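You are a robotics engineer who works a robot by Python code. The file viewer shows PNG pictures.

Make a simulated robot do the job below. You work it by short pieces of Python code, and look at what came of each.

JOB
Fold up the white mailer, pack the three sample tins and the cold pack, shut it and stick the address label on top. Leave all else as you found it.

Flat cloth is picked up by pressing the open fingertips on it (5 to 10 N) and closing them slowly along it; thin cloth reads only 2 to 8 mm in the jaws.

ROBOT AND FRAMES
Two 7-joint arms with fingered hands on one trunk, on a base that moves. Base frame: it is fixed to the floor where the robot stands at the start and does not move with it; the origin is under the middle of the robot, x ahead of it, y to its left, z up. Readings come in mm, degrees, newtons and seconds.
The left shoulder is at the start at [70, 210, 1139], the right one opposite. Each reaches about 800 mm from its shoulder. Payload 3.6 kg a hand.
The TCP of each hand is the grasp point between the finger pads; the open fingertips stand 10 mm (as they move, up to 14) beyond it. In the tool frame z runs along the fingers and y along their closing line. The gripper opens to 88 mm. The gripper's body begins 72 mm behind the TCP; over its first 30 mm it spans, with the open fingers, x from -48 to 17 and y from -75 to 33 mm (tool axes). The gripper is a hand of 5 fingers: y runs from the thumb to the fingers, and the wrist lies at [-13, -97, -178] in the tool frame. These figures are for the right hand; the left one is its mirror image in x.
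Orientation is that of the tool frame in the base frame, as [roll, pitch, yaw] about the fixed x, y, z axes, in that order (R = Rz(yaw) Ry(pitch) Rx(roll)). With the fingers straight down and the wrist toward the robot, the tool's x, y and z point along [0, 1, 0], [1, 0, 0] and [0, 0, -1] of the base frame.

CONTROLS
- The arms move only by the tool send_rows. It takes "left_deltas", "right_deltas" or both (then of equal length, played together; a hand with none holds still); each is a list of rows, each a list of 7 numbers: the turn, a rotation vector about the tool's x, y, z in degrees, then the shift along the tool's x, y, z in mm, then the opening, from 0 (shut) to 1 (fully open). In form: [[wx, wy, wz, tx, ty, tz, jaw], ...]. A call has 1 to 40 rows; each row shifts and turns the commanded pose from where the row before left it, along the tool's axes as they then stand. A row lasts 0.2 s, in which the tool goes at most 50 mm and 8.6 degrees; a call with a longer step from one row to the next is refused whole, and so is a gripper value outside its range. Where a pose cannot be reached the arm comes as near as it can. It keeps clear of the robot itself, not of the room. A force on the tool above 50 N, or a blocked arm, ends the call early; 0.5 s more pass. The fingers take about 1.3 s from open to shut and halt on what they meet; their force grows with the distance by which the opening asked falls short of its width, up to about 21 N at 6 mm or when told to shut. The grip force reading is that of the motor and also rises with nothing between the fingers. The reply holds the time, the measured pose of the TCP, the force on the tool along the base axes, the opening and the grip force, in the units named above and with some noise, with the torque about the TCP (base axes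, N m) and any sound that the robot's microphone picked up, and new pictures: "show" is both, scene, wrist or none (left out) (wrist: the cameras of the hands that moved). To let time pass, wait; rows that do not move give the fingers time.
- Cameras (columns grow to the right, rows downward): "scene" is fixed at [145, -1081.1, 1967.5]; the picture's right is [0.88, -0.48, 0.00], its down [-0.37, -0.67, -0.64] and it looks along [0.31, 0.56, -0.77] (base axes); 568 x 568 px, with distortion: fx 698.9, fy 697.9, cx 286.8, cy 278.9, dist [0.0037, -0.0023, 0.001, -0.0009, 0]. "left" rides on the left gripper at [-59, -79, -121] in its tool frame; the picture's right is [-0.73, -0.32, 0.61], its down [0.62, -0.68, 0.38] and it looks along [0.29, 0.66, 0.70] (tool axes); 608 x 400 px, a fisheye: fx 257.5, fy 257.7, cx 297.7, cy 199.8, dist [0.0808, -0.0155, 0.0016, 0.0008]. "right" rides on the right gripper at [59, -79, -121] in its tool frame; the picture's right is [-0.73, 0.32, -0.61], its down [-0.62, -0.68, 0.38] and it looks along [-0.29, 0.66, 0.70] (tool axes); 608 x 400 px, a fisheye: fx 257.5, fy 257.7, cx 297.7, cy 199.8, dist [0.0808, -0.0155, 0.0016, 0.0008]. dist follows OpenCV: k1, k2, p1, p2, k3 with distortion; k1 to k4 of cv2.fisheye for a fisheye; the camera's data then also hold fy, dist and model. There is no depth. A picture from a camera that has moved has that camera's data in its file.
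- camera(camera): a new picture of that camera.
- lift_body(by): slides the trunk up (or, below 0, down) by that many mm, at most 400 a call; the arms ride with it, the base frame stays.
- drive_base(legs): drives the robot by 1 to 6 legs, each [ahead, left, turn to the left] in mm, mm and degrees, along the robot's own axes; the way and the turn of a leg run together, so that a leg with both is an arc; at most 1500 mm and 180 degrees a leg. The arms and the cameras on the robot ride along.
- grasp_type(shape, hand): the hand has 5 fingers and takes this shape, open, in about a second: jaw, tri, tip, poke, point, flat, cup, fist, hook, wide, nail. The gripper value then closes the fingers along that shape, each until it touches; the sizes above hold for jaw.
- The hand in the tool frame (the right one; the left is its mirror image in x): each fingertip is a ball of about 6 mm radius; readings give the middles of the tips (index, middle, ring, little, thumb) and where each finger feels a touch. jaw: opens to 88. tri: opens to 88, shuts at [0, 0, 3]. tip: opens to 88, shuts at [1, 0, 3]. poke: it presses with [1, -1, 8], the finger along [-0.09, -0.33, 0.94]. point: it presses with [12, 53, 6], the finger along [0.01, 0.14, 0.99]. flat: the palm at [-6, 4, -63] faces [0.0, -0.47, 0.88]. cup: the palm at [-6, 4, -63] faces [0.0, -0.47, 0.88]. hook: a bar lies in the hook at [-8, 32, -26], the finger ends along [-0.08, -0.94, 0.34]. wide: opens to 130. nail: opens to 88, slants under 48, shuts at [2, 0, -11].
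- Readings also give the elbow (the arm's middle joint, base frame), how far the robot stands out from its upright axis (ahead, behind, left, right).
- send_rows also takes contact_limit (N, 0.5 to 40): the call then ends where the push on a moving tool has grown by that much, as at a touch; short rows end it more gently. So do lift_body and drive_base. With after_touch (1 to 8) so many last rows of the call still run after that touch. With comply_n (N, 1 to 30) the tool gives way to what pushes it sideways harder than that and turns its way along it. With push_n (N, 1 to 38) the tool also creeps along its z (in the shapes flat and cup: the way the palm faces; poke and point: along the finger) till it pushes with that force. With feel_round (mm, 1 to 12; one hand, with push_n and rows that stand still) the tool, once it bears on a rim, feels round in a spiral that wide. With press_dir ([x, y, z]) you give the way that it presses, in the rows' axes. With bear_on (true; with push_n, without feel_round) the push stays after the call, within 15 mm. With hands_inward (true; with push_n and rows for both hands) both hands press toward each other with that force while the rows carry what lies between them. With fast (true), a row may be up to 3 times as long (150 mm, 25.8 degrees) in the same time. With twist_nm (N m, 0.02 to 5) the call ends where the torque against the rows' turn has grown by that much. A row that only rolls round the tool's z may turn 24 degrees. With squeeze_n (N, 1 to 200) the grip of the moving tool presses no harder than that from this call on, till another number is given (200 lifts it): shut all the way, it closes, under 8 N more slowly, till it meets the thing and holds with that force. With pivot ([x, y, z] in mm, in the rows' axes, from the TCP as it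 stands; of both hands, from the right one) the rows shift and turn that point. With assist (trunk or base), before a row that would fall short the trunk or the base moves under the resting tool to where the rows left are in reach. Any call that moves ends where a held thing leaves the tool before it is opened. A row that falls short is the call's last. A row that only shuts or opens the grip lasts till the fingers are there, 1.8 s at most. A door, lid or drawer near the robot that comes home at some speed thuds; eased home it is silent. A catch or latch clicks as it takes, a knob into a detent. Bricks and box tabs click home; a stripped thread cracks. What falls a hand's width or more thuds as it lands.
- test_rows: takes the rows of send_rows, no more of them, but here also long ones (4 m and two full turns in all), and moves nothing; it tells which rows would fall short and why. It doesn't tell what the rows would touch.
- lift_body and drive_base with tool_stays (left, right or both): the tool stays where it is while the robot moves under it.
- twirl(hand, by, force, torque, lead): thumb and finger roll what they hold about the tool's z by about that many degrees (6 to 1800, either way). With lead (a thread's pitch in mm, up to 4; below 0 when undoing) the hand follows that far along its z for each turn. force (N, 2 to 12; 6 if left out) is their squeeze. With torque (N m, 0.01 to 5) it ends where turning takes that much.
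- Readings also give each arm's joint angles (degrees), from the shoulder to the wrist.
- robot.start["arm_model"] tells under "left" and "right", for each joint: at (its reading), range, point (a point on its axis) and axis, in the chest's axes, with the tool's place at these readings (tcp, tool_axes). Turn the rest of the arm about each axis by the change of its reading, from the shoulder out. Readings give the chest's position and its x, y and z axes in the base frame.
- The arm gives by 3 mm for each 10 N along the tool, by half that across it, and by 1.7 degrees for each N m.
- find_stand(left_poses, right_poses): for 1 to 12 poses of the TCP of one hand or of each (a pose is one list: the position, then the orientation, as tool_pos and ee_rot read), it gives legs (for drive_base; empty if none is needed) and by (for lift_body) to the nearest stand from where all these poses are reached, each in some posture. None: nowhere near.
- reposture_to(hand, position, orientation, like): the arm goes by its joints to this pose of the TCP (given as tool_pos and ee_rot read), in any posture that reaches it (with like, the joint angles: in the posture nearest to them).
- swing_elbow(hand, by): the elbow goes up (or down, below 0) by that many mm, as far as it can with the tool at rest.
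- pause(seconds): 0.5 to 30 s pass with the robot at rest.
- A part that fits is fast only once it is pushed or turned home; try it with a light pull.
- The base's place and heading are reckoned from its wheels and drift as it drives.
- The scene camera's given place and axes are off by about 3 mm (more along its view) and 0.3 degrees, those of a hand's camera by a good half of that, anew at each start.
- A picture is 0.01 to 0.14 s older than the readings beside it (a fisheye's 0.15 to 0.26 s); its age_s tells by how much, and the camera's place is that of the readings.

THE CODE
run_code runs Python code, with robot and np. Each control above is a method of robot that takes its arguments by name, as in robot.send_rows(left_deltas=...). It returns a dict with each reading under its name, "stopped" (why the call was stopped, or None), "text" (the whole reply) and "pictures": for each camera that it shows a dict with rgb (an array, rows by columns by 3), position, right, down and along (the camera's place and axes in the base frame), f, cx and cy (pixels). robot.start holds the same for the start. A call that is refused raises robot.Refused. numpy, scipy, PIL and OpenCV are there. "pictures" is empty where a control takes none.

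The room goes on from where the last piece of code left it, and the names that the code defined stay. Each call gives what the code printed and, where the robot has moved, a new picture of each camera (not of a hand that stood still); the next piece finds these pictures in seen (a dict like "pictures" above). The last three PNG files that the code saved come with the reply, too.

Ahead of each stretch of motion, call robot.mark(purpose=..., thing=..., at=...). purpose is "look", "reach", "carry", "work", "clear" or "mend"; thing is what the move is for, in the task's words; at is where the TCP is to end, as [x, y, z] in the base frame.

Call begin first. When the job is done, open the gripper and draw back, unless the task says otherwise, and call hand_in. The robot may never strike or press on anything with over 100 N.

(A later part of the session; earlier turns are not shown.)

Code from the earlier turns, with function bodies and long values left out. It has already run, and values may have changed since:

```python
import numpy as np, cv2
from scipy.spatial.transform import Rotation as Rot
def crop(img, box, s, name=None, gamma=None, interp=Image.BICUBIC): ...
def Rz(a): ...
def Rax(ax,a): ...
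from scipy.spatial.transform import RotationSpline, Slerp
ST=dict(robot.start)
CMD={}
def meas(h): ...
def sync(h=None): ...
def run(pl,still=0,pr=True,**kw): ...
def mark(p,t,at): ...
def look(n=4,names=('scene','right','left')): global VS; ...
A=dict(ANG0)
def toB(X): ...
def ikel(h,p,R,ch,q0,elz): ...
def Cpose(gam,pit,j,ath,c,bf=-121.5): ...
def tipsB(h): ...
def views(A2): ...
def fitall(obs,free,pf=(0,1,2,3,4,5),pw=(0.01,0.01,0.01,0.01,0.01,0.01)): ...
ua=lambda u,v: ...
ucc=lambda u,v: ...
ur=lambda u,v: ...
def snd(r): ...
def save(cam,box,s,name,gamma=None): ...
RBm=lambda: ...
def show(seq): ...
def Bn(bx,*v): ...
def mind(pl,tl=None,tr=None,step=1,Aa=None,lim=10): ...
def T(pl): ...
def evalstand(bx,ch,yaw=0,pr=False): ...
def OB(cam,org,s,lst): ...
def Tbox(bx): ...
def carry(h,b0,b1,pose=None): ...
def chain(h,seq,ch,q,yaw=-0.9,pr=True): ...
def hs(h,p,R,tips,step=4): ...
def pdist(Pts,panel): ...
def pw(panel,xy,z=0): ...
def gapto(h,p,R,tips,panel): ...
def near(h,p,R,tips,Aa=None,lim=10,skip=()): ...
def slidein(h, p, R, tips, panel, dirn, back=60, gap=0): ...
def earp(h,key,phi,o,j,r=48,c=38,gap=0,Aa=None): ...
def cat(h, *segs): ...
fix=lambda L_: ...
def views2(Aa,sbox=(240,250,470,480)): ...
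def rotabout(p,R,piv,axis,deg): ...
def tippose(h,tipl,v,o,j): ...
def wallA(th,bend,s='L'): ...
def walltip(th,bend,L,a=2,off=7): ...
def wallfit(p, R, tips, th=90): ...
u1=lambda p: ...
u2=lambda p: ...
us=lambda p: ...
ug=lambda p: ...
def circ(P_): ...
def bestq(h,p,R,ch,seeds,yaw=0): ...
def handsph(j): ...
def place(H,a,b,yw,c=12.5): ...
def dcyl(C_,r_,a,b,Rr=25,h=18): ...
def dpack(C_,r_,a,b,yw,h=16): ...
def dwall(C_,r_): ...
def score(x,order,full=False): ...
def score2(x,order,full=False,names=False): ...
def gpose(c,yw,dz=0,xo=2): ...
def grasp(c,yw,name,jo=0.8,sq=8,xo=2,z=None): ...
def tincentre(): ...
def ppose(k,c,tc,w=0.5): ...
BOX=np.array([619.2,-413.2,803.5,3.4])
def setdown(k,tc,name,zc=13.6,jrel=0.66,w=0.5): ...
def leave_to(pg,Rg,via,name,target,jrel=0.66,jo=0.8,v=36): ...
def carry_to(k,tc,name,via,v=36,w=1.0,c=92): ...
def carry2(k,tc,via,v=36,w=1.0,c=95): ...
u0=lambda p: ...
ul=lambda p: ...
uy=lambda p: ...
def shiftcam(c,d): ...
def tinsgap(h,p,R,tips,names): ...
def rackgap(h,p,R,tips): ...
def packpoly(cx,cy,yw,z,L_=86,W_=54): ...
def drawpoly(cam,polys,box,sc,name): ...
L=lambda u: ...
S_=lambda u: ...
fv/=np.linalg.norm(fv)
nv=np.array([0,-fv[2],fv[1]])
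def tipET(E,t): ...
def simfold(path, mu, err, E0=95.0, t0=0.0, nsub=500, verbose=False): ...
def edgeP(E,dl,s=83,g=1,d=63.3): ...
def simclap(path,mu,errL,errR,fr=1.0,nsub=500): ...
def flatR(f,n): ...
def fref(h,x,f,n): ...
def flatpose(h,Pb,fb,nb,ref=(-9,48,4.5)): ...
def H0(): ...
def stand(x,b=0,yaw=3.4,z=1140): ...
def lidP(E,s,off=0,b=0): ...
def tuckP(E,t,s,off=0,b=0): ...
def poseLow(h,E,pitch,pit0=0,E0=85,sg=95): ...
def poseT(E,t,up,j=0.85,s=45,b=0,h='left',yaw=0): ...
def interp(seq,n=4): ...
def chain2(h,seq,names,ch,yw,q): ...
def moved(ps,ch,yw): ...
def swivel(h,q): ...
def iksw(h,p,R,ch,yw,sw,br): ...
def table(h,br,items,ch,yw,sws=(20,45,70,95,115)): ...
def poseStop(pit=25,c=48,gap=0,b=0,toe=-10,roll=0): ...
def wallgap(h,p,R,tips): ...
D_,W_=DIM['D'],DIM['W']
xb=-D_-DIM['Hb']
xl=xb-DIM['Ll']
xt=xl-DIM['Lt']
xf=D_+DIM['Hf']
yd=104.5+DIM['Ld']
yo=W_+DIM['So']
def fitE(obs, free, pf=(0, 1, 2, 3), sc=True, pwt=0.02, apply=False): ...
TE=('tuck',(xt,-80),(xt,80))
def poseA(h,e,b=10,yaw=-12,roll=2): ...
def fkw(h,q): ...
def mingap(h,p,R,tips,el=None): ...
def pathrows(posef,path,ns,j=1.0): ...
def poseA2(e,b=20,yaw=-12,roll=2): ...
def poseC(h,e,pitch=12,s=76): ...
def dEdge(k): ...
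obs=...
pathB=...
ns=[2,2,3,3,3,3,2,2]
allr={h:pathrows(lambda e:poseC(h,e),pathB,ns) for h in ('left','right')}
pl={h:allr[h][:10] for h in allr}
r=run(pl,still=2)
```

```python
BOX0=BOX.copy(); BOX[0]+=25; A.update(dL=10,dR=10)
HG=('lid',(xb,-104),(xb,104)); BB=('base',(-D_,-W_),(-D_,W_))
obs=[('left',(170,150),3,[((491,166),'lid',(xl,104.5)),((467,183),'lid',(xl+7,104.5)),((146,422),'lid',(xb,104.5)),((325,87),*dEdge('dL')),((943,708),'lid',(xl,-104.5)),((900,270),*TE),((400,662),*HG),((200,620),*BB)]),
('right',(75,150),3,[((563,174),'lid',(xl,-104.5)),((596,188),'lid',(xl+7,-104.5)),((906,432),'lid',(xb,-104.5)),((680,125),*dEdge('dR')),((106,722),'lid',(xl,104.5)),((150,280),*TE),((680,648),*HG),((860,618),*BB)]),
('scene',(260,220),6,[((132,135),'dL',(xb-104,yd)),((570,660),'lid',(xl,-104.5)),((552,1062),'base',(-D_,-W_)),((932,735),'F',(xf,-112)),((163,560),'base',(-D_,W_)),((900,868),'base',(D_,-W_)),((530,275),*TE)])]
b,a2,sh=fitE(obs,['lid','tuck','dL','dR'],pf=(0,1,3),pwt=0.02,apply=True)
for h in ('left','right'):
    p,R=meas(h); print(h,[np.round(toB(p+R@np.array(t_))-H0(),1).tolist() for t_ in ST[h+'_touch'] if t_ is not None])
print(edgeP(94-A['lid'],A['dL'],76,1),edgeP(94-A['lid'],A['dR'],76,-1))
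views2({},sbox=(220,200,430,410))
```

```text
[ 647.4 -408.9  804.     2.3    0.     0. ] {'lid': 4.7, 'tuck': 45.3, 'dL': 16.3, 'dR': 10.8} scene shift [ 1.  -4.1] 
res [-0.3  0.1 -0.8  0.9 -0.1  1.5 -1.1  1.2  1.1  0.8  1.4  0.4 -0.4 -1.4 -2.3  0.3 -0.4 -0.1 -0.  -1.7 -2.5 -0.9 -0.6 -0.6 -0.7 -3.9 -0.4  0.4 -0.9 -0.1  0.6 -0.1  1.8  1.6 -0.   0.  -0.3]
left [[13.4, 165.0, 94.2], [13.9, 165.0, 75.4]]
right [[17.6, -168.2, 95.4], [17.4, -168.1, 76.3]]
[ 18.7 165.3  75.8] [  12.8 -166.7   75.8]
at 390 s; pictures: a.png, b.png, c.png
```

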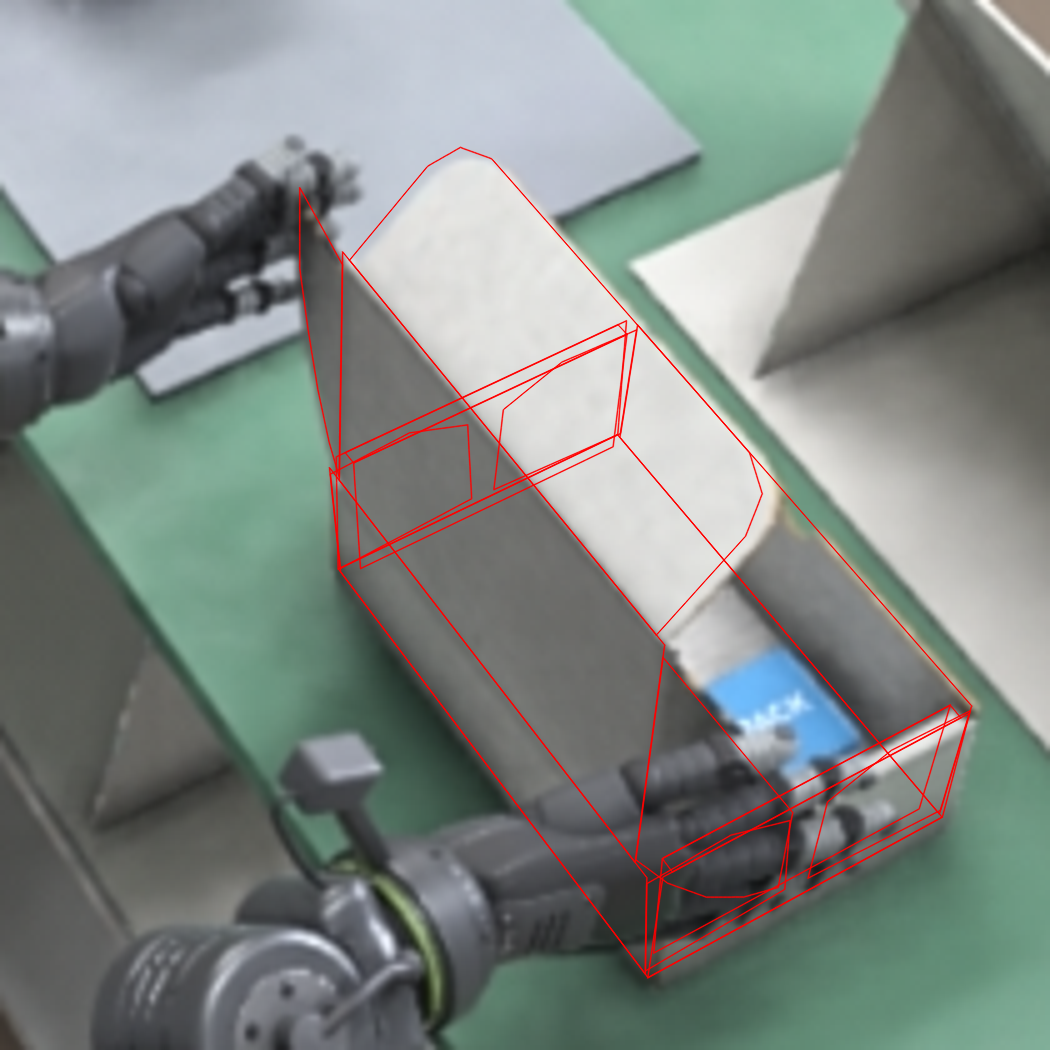

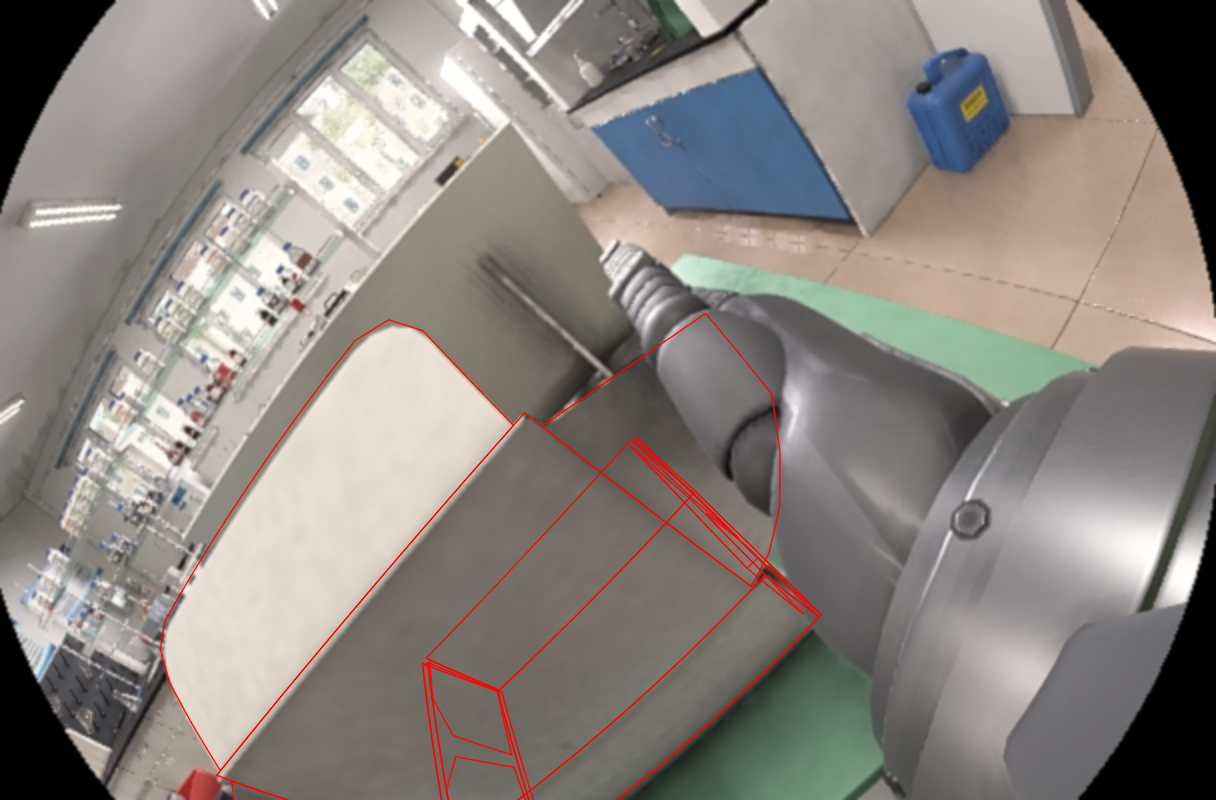

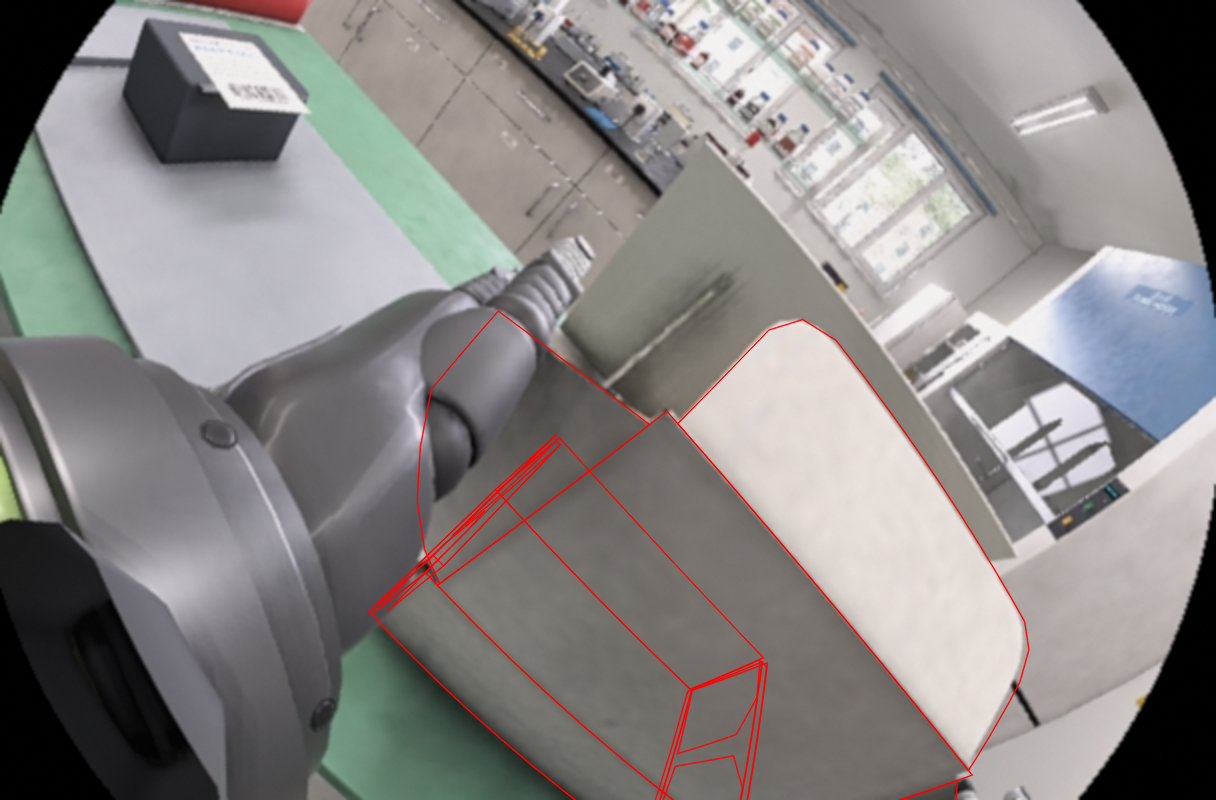

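```python
CM0={h:(CMD[h][0].copy(),CMD[h][1].copy()) for h in ('left','right')}
def clapB(dl):
    F=min(8*dl,160)/(63.3*np.sin(np.radians(dl))); return 63.3*np.sin(np.radians(dl)),104.5+63.3*np.cos(np.radians(dl))-1.4-0.8*F
def poseC2(h,e):
    dl,toe=e;g=1 if h=='left' else -1;p0,R0=CM0[h];ref=fref(h,-18,45,1.5);c0=p0+R0@ref
    a0,b0=clapB(13.5);a1,b1=clapB(dl);ax=RBm()@Rax((0,1,0),12)@np.array([0,0,1.]);R1=Rax(ax,g*(toe-16))@R0
    return c0+RBm()@np.array([a1-a0,g*(b1-b0),0])-R1@ref,R1
pathC2=[(13.5,16),(20,15),(30,13),(45,10),(60,7),(73,4.5)]
pl={h:pathrows(lambda e:poseC2(h,e),pathC2[:4],[2,3,3]) for h in ('left','right')}
assert T(pl)
mark('work','white mailer dust flaps',pl['left'][-1][0])
r=run(pl,still=2)
def touches(r):
    for h in ('left','right'):
        p,R=meas(h)
        print(h,[None if t_ is None else (np.round([t_[0],np.array(t_)@fv,np.array(t_)@nv+57.3]).tolist(),np.round(toB(p+R@np.array(t_))-H0(),1).tolist()) for t_ in (r.get(h+'_touch') or [])])
touches(r)
look(3); views2(dict(dL=45,dR=45),sbox=(230,200,440,410))
```

```text
test 8 rows: every row is in reach
left fingertips at the last pose, as now bent (base frame): [[634.0, -261.0, 983.0], [640.0, -259.0, 962.0], [628.0, -259.0, 946.0], [603.0, -265.0, 931.0], [603.0, -268.0, 1014.0]]
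right fingertips at the last pose, as now bent (base frame): [[648.0, -554.0, 986.0], [653.0, -562.0, 965.0], [641.0, -562.0, 949.0], [616.0, -558.0, 935.0], [616.0, -554.0, 1017.0]]
t 392.7 stopped: None ['left_mean force: [0.2, 2.59, 0.69]', 'left_touch: [-, -, [27.8, 65.6, -28.0], -, -]', 'right_mean force: [0.4, -1.8, 0.41]', 'right_touch: [-, -, [-27.6, 67.9, -21.4], -, -]', "left joints allow a turn about the tool's z of: [320.0, -170.0]", "right joints allow a turn about the tool's z of: [120.0, -320.0]"]
  l [586.5, -329.0, 984.5] [-130.0, 77.8, -179.5] F [-0.5, 1.6, 0.7] T [0.13, -0.03, 0.02] op 0.0 0.0 q [ 20.  26. -36. 100.  -9. -30. 135.]
  r [593.0, -494.9, 984.8] [-129.8, -78.4, 3.8] F [-0.6, -1.4, 0.7] T [-0.09, 0.0, -0.04] op 0.0 0.1 q [ 17.  23. -33. 102. -15. -33. 136.]
   err left [1.1 0.3 1.2] 0.5 deg
   err right [ 0.3 -0.3  1.5] 0.6 deg
left [None, None, ([28.0, 45.0, 2.0], [45.0, 145.0, 74.2]), None, None]
right [None, None, ([-28.0, 50.0, 6.0], [50.8, -142.8, 73.7]), None, None]
at 393 s; pictures: scene, right, left, a.png, b.png, c.png
```

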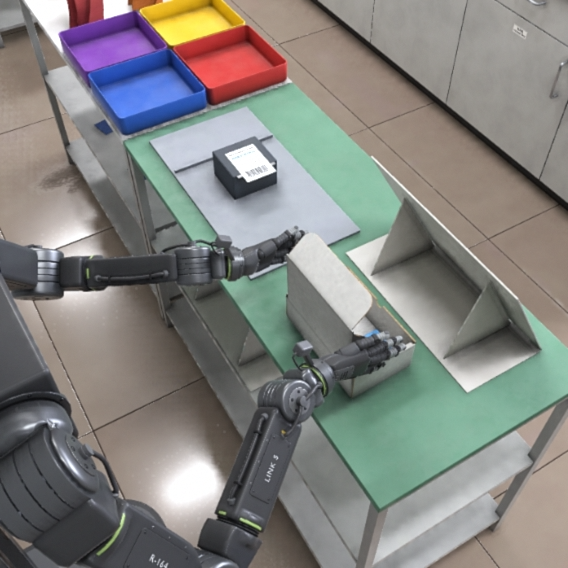

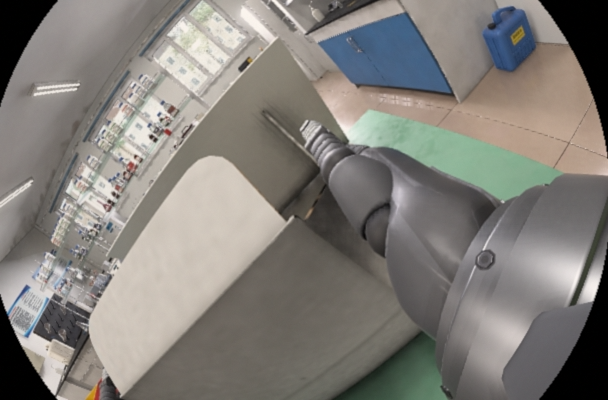

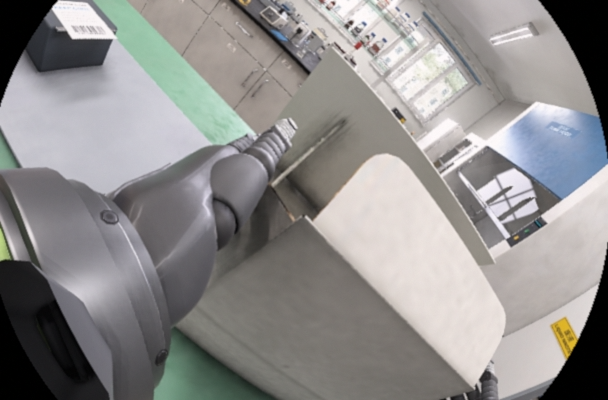

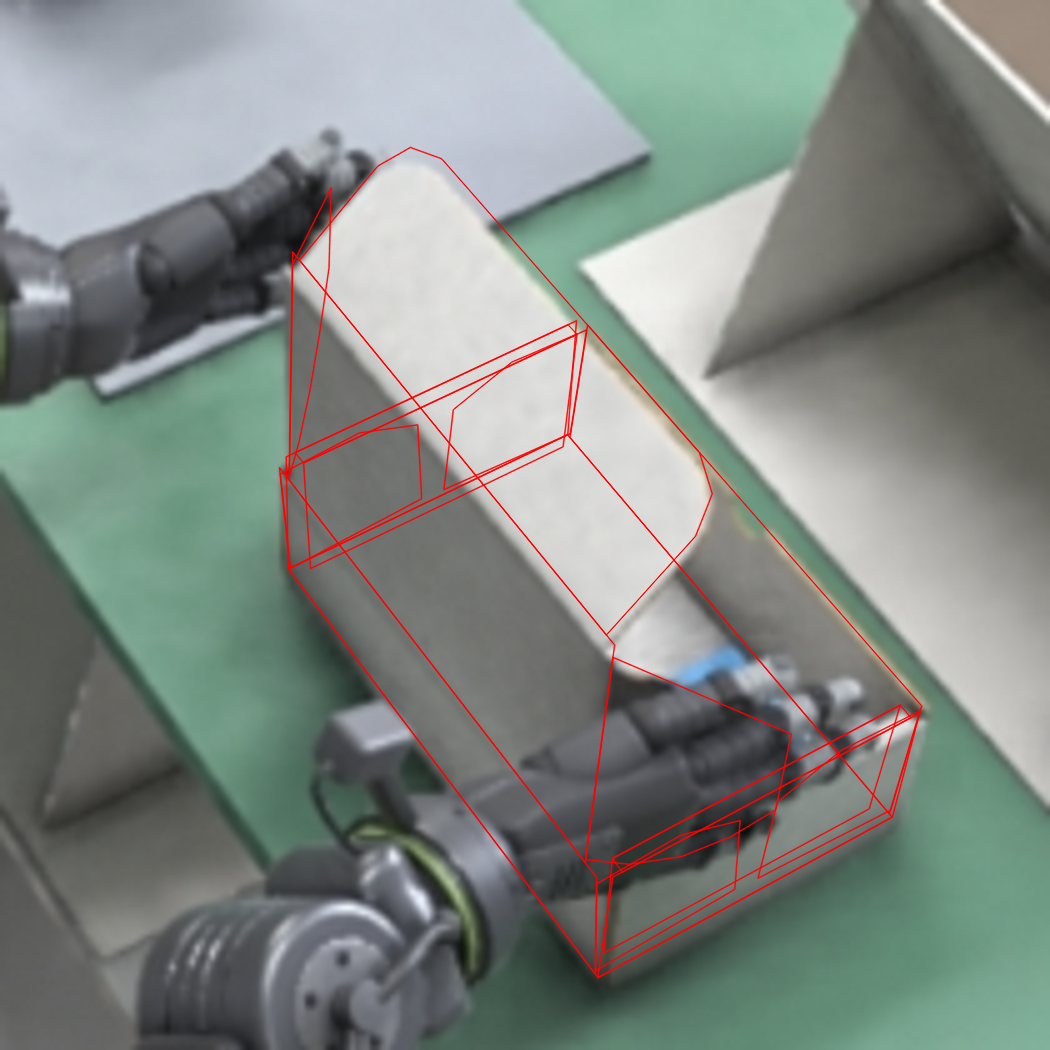

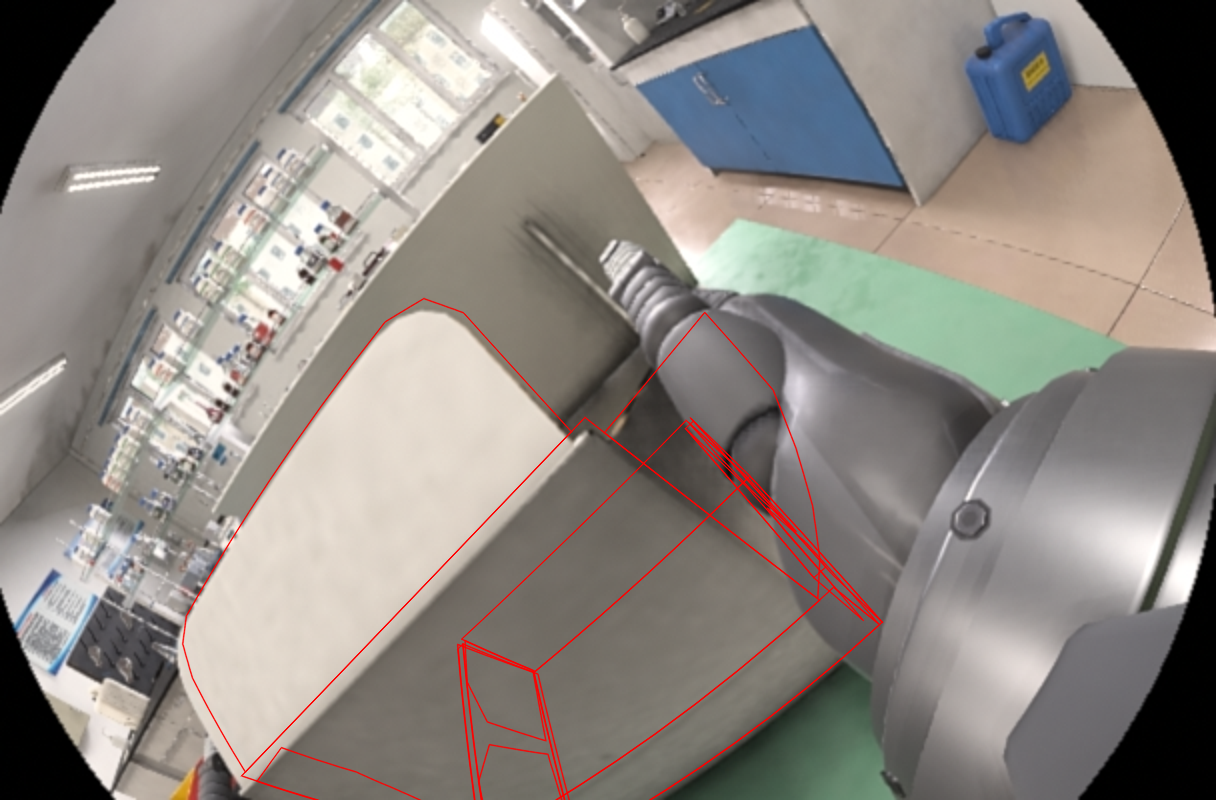

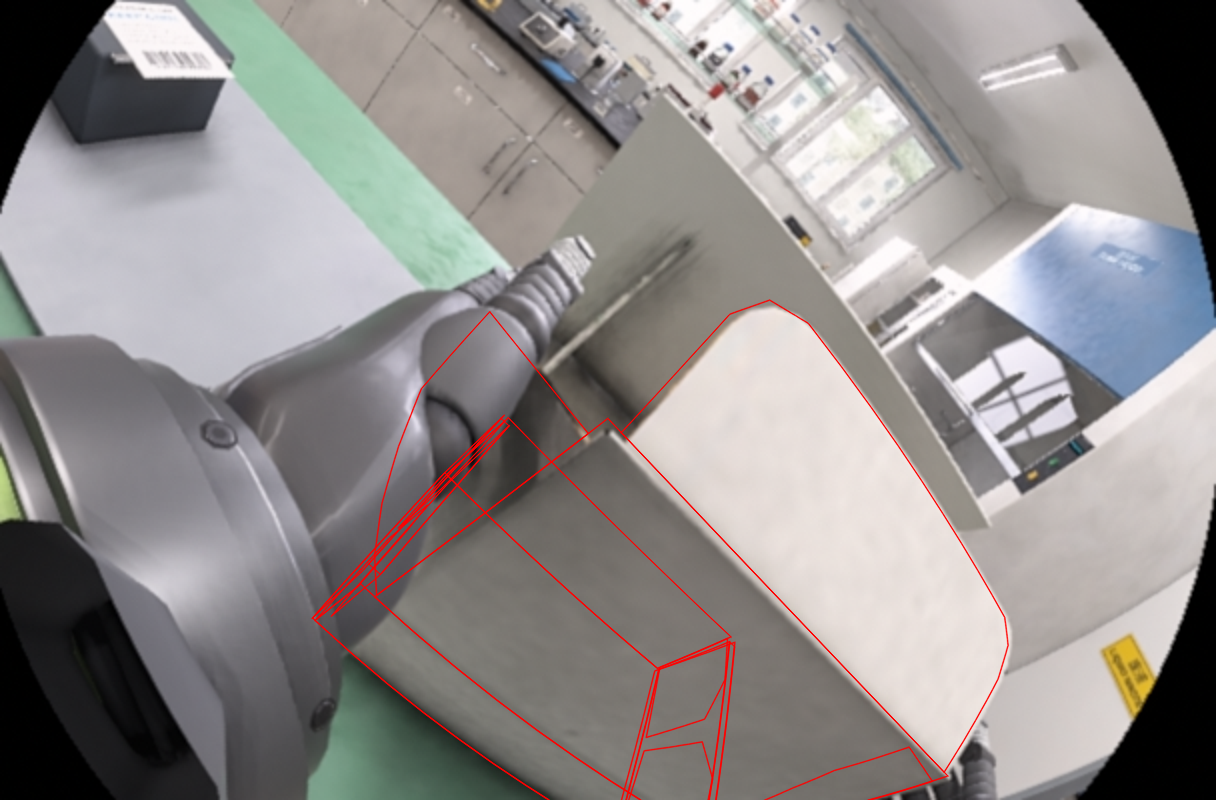

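```python
pathC2=[(45,10),(60,7),(73,4.5),(78,4)]
pl={h:pathrows(lambda e:poseC2(h,e),pathC2,[3,3,1]) for h in ('left','right')}
assert T(pl)
mark('work','white mailer dust flaps',pl['left'][-1][0])
r=run(pl,still=2)
touches(r)
look(3); views2(dict(dL=85,dR=85,lid=3),sbox=(230,200,440,410))
```

```text
test 7 rows: every row is in reach
left fingertips at the last pose, as now bent (base frame): [[653.0, -293.0, 983.0], [658.0, -293.0, 961.0], [647.0, -295.0, 945.0], [623.0, -296.0, 932.0], [621.0, -296.0, 1014.0]]
right fingertips at the last pose, as now bent (base frame): [[663.0, -521.0, 986.0], [670.0, -527.0, 965.0], [658.0, -528.0, 948.0], [632.0, -527.0, 935.0], [632.0, -525.0, 1017.0]]
t 396.3 stopped: None ['left_mean force: [-0.01, 1.27, 0.06]', 'left_touch: [-, -, -, [45.9, 62.2, -26.7], -]', 'right_mean force: [-0.71, -2.94, 0.9]', 'right_touch: [-, -, [-26.4, 69.2, -24.8], [-45.9, 61.5, -26.7], [16.4, 0.5, -56.9]]', "left joints allow a turn about the tool's z of: [110.0, -150.0]", "right joints allow a turn about the tool's z of: [180.0, -130.0]"]
  l [596.6, -355.2, 985.6] [-124.0, 77.8, -179.5] F [0.6, 0.7, -0.4] T [0.07, -0.04, 0.0] op 0.0 0.0 q [ 26.  27. -41.  95.  -4. -25. 135.]
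  r [603.3, -469.1, 987.0] [-125.2, -78.1, 5.3] F [-0.1, -2.4, 0.4] T [-0.05, 0.02, -0.04] op 0.0 0.0 q [ 22.  23. -37.  97.  -8. -29. 134.]
   err left [-0.8  0.5  1. ] 0.5 deg
   err right [ 0.7 -1.8  2.4] 0.7 deg
left [None, None, None, ([46.0, 42.0, 4.0], [54.3, 111.7, 56.7]), None]
right [None, None, ([-26.0, 49.0, 3.0], [67.5, -116.6, 76.1]), ([-46.0, 42.0, 5.0], [56.1, -114.3, 58.6]), ([16.0, -26.0, 7.0], [2.6, -106.6, 133.4])]
at 396 s; pictures: scene, right, left, a.png, b.png, c.png
```

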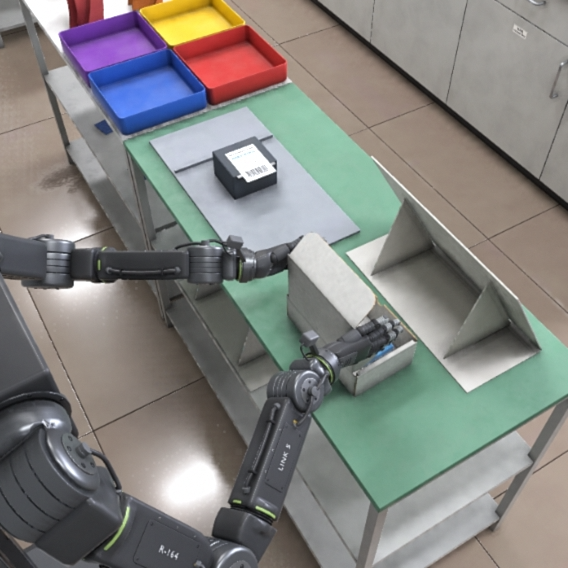

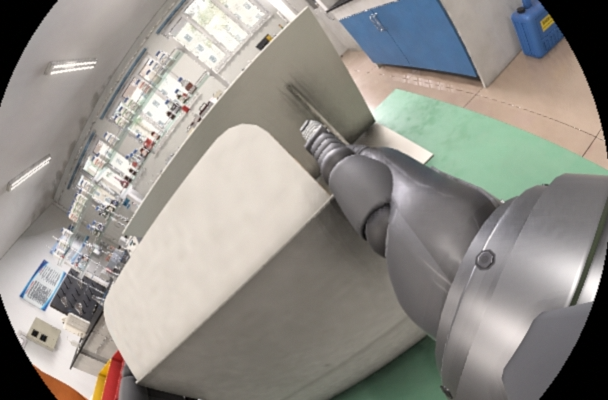

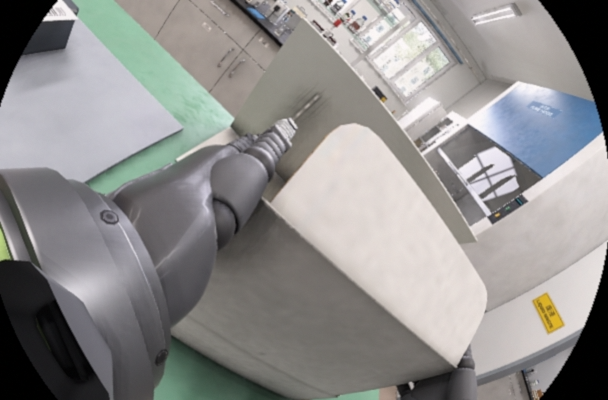

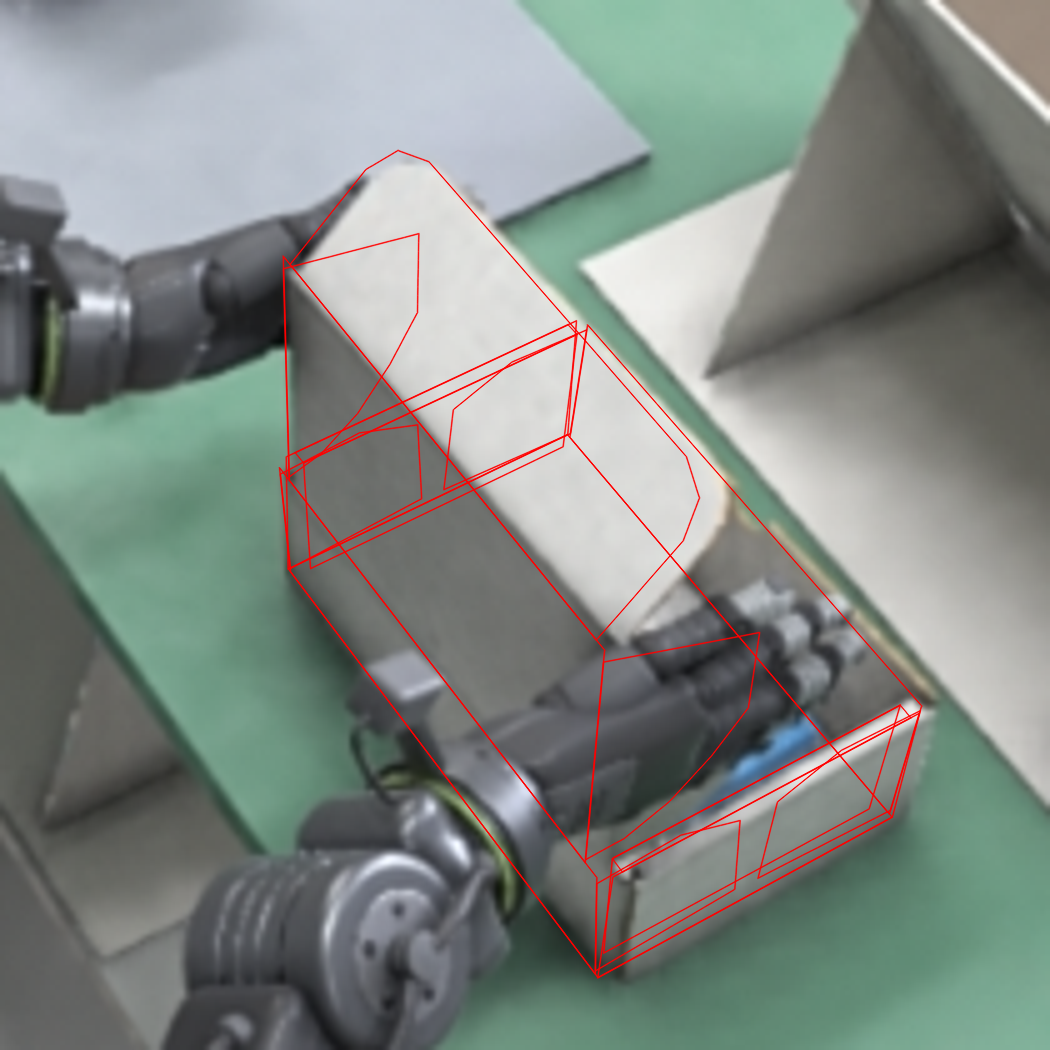

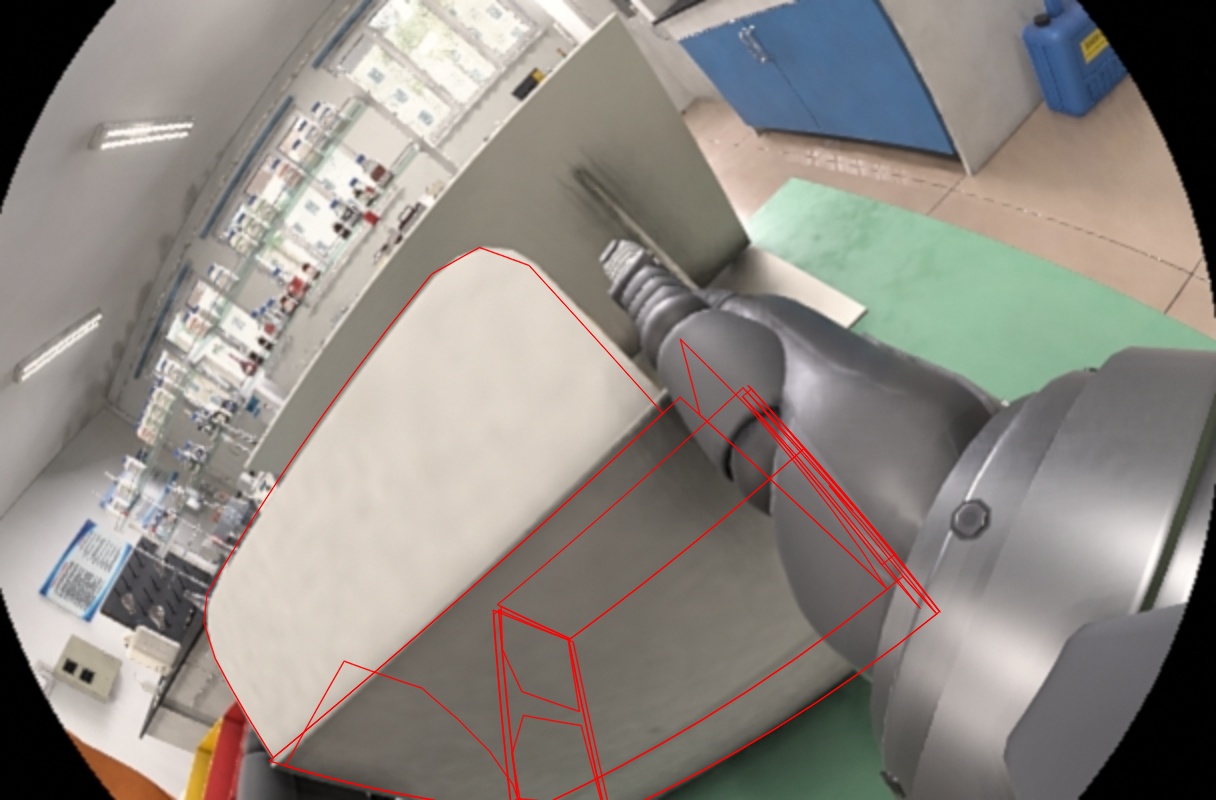

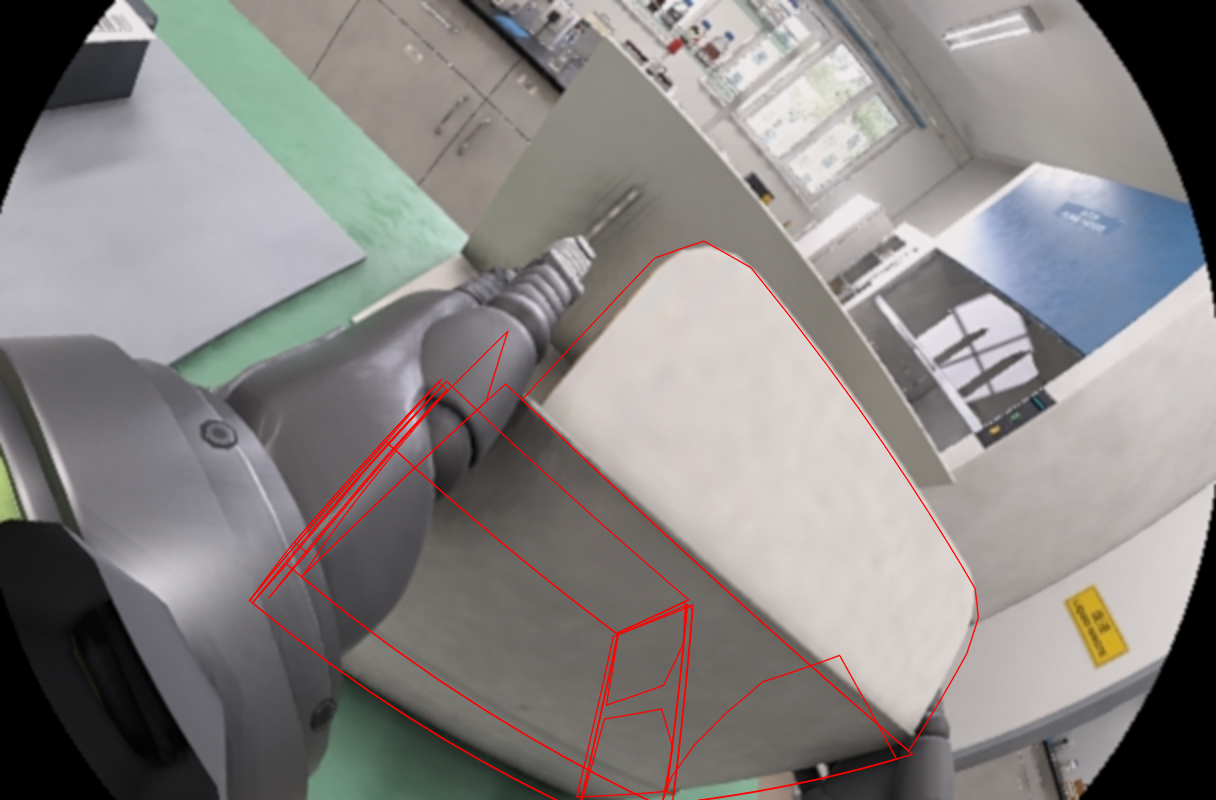

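```python
crop(VS['left']['rgb'],(160,110,510,400),3,'c.png'); crop(VS['right']['rgb'],(90,110,440,400),3,'b.png'); crop(VS['scene']['rgb'],(270,220,430,410),6,'a.png')
```

```text
at 396 s; pictures: c.png, b.png, a.png
```

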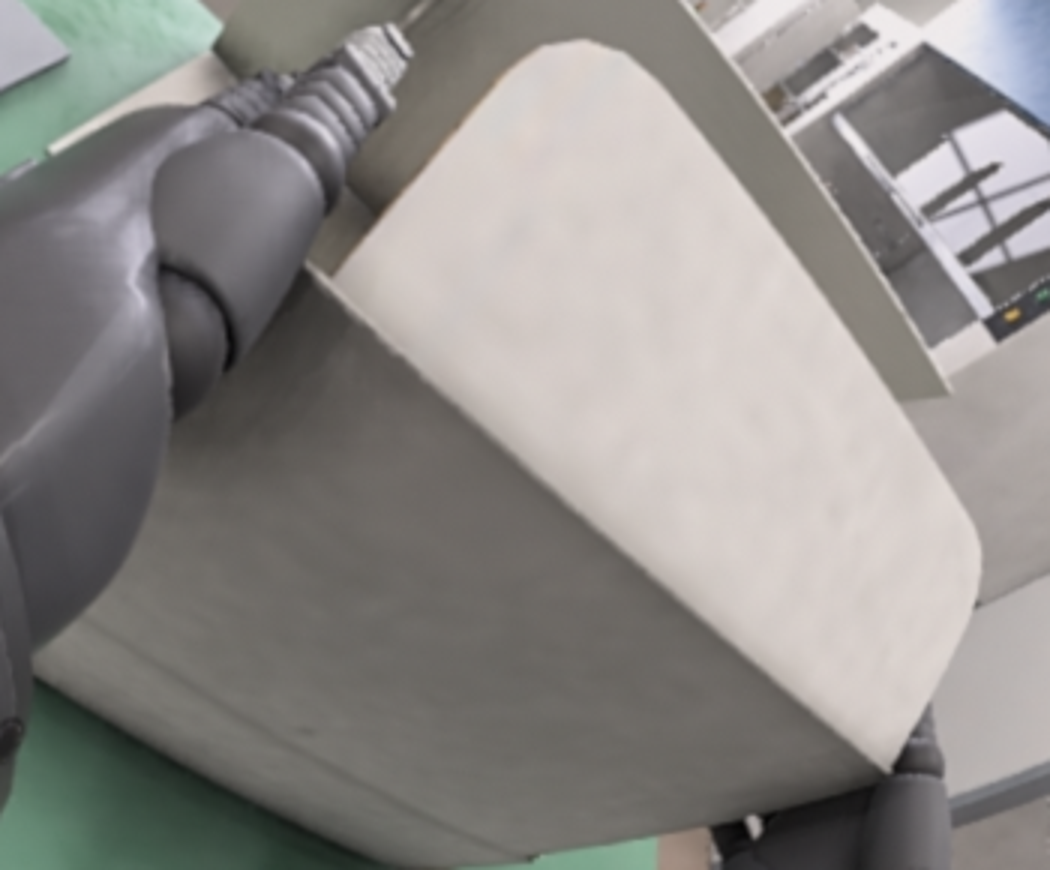

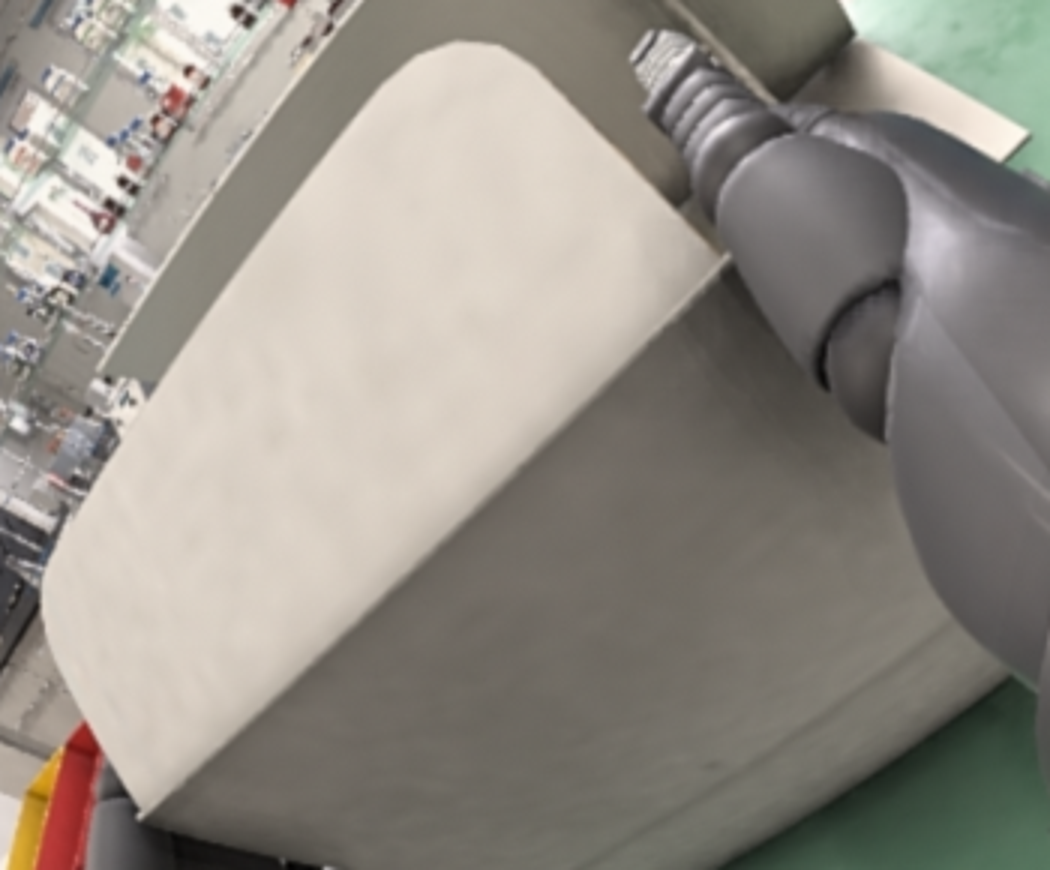

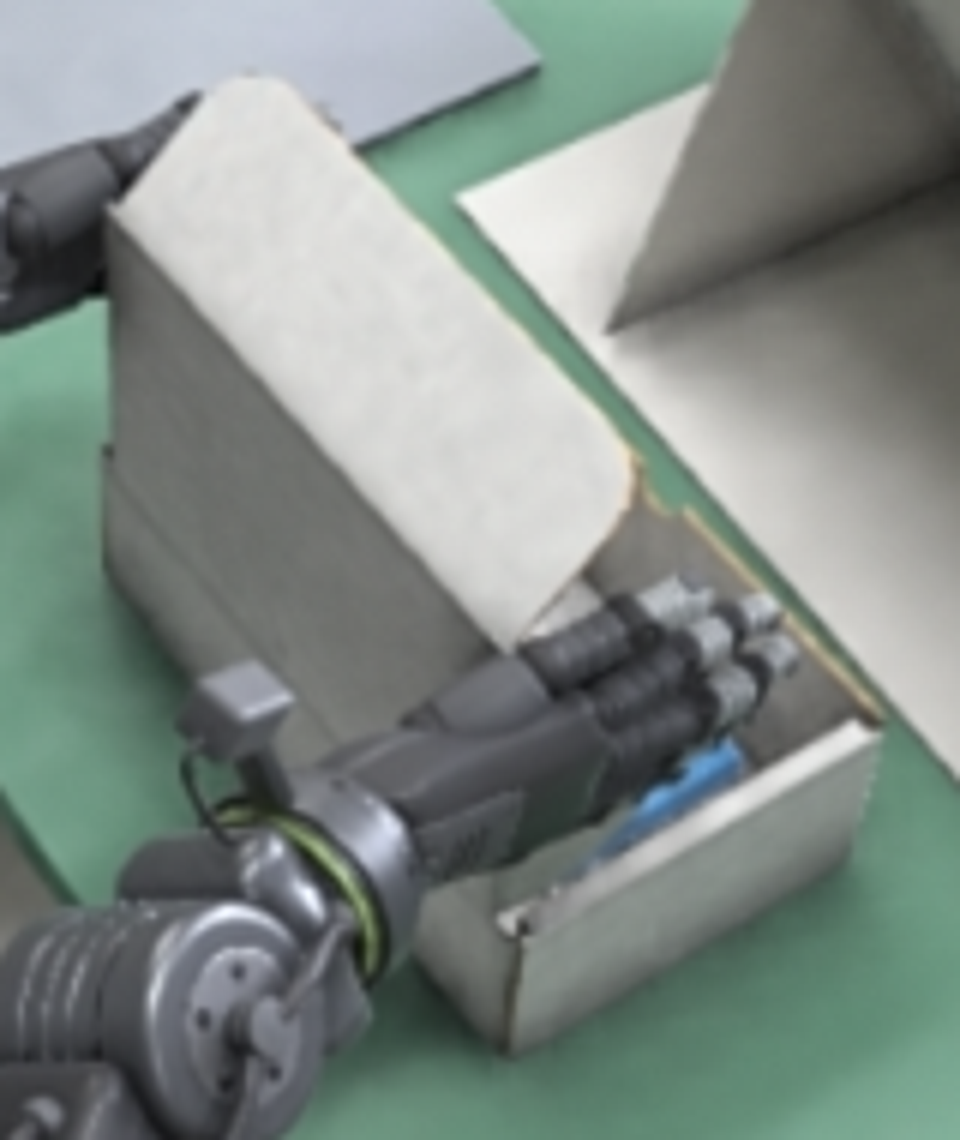

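```python
obs=[('left',(160,110),3,[((308,266),'lid',(xl,104.5)),((890,775),'lid',(xl,-104.5)),((537,857),'lid',(xb,-104.5)),((800,250),*TE),((300,748),*HG),((150,660),*HG),((200,778),*BB),((420,180),'tuck',(xl,99.6),(xt+20,99.6))]),
('right',(90,110),3,[((730,258),'lid',(xl,-104.5)),((140,821),'lid',(xl,104.5)),((220,290),*TE),((720,775),*HG),((900,655),*HG),((860,785),*BB),((630,165),'tuck',(xl,-99.6),(xt+20,-99.6))]),
('scene',(270,220),6,[((112,207),'lid',(xl,104.5)),((508,1056),'base',(-D_,-W_)),((882,722),'F',(xf,-112)),((104,565),'base',(-D_,W_)),((850,858),'base',(D_,-W_)),((480,290),*TE),((527,937),'oR',(-70,-yo))])]
b,a2,sh=fitE(obs,['lid','tuck'],pf=(0,1,3),pwt=0.02,apply=True)
touches(ST)
for h in ('left','right'):
    p,R=meas(h); print(h,np.round(RBm().T@R@fv,3),np.round(RBm().T@R@nv,3),np.round(toB(p+R@fref(h,16,-26,7))-H0(),1),np.round(toB(p+R@fref(h,-6,-26,0))-H0(),1))
```

```text
[ 650.6 -408.2  804.     4.7    0.     0. ] {'lid': 2.9, 'tuck': 44.1} scene shift [-0.4 -4.3] 
res [-5.1 -0.6 -0.7  1.2 -6.1  0.6  1.9  1.5  1.2 -0.5  2.5  4.2 -8.1 -1.1 -2.2 -2.7  0.4 -0.9 -2.7 -1.4 -1.  -0.5  0.   0.3  0.5 -0.6  1.1  2.2 -0.1 -1.   0.7  0.1  0. ]
left [None, None, None, ([46.0, 42.0, 4.0], [55.7, 112.1, 56.7]), None]
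right [None, None, ([-26.0, 49.0, 3.0], [59.4, -116.6, 76.1]), ([-46.0, 42.0, 5.0], [48.1, -113.8, 58.6]), ([16.0, -26.0, 7.0], [-4.9, -103.9, 133.4])]
left [ 1.   0.  -0.2] [ 0. -1. -0.] [  2.1 106.5 131.5] [ -2.7 113.8 110.1]
right [ 1.  -0.1 -0.2] [ 0.1  1.  -0. ] [  -4.7 -103.8  132.9] [ -10.  -110.8  111.6]
at 396 s; pictures: none, as the robot has not moved
```

```python
sync()
TH=(16,-26,7)
def poseG(h,E,pitch,toe,sg=132,dg=-1.5,bb=105.4):
    g=1 if h=='left' else -1;Rp=Rax((0,1,0),pitch)@Rz(g*toe)
    return flatpose(h,lidP(E,sg,-dg,g*bb),Rp@np.array([1,0,0.]),Rp@np.array([0,-g,0.]),ref=TH)
def thn(h):
    p,R=meas(h);return toB(p+R@fref(h,*TH))
pl={}
for h in ('left','right'):
    g=1 if h=='left' else -1;p,R=CMD[h];c0=p+R@fref(h,*TH);R1=poseG(h,91,12,-3)[1]
    c1=c0+RBm()@np.array([-1.0 if h=='left' else 1.5,-g*(2.0 if h=='left' else 0.5),0]);sl_=Slerp([0,1],Rot.from_matrix([R,R1]))
    pl[h]=[(c0+(c1-c0)*t_-sl_(t_).as_matrix()@fref(h,*TH),sl_(t_).as_matrix(),1.0) for t_ in (0.33,0.67,1.0)]
    print(h,np.degrees(Rot.from_matrix(R.T@R1).magnitude()))
mark('work','white mailer dust flaps',pl['left'][-1][0])
r=run(pl,still=3,push_n=7,hands_inward=True); snd(r)
touches(r); print(thn('left')-H0(),thn('right')-H0())
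look(3); views2(dict(dL=90,dR=90),sbox=(230,200,440,410))
```

```text
left 4.880142865854552
right 9.498680669081153
t 398.1 stopped: None ['left_mean force: [0.0, 4.6, 0.68]', 'left_touch: [-, -, -, [46.1, 61.5, -26.8], [-16.9, -2.8, -59.8]]', 'right_mean force: [0.17, -4.98, 1.96]', 'right_touch: [-, -, [-26.9, 70.5, -25.4], -, [15.6, 1.9, -57.5]]', "left joints allow a turn about the tool's z of: [100.0, -140.0]", "right joints allow a turn about the tool's z of: [140.0, -100.0]"]
  l [592.0, -360.6, 986.6] [-114.2, 78.0, -174.5] F [-0.3, 6.3, 0.1] T [0.03, 0.01, -0.09] op 0.0 0.1 q [ 28.  30. -45.  94.   2. -20. 135.]
  r [596.8, -463.5, 987.9] [-113.4, -78.2, 3.2] F [-0.3, -6.4, 1.4] T [-0.03, 0.02, 0.0] op 0.0 0.0 q [ 28.  30. -44.  95.   4. -19. 133.]
[]
left [None, None, None, ([46.0, 42.0, 5.0], [54.3, 102.4, 55.8]), ([-17.0, -31.0, 6.0], [-3.2, 105.3, 132.4])]
right [None, None, ([-27.0, 50.0, 2.0], [63.5, -103.2, 74.1]), None, ([16.0, -25.0, 6.0], [-2.0, -103.7, 131.1])]
[  1.  103.9 130.6] [  -2.6 -102.5  131.7]
at 398 s; pictures: scene, right, left, a.png, b.png, c.png
```

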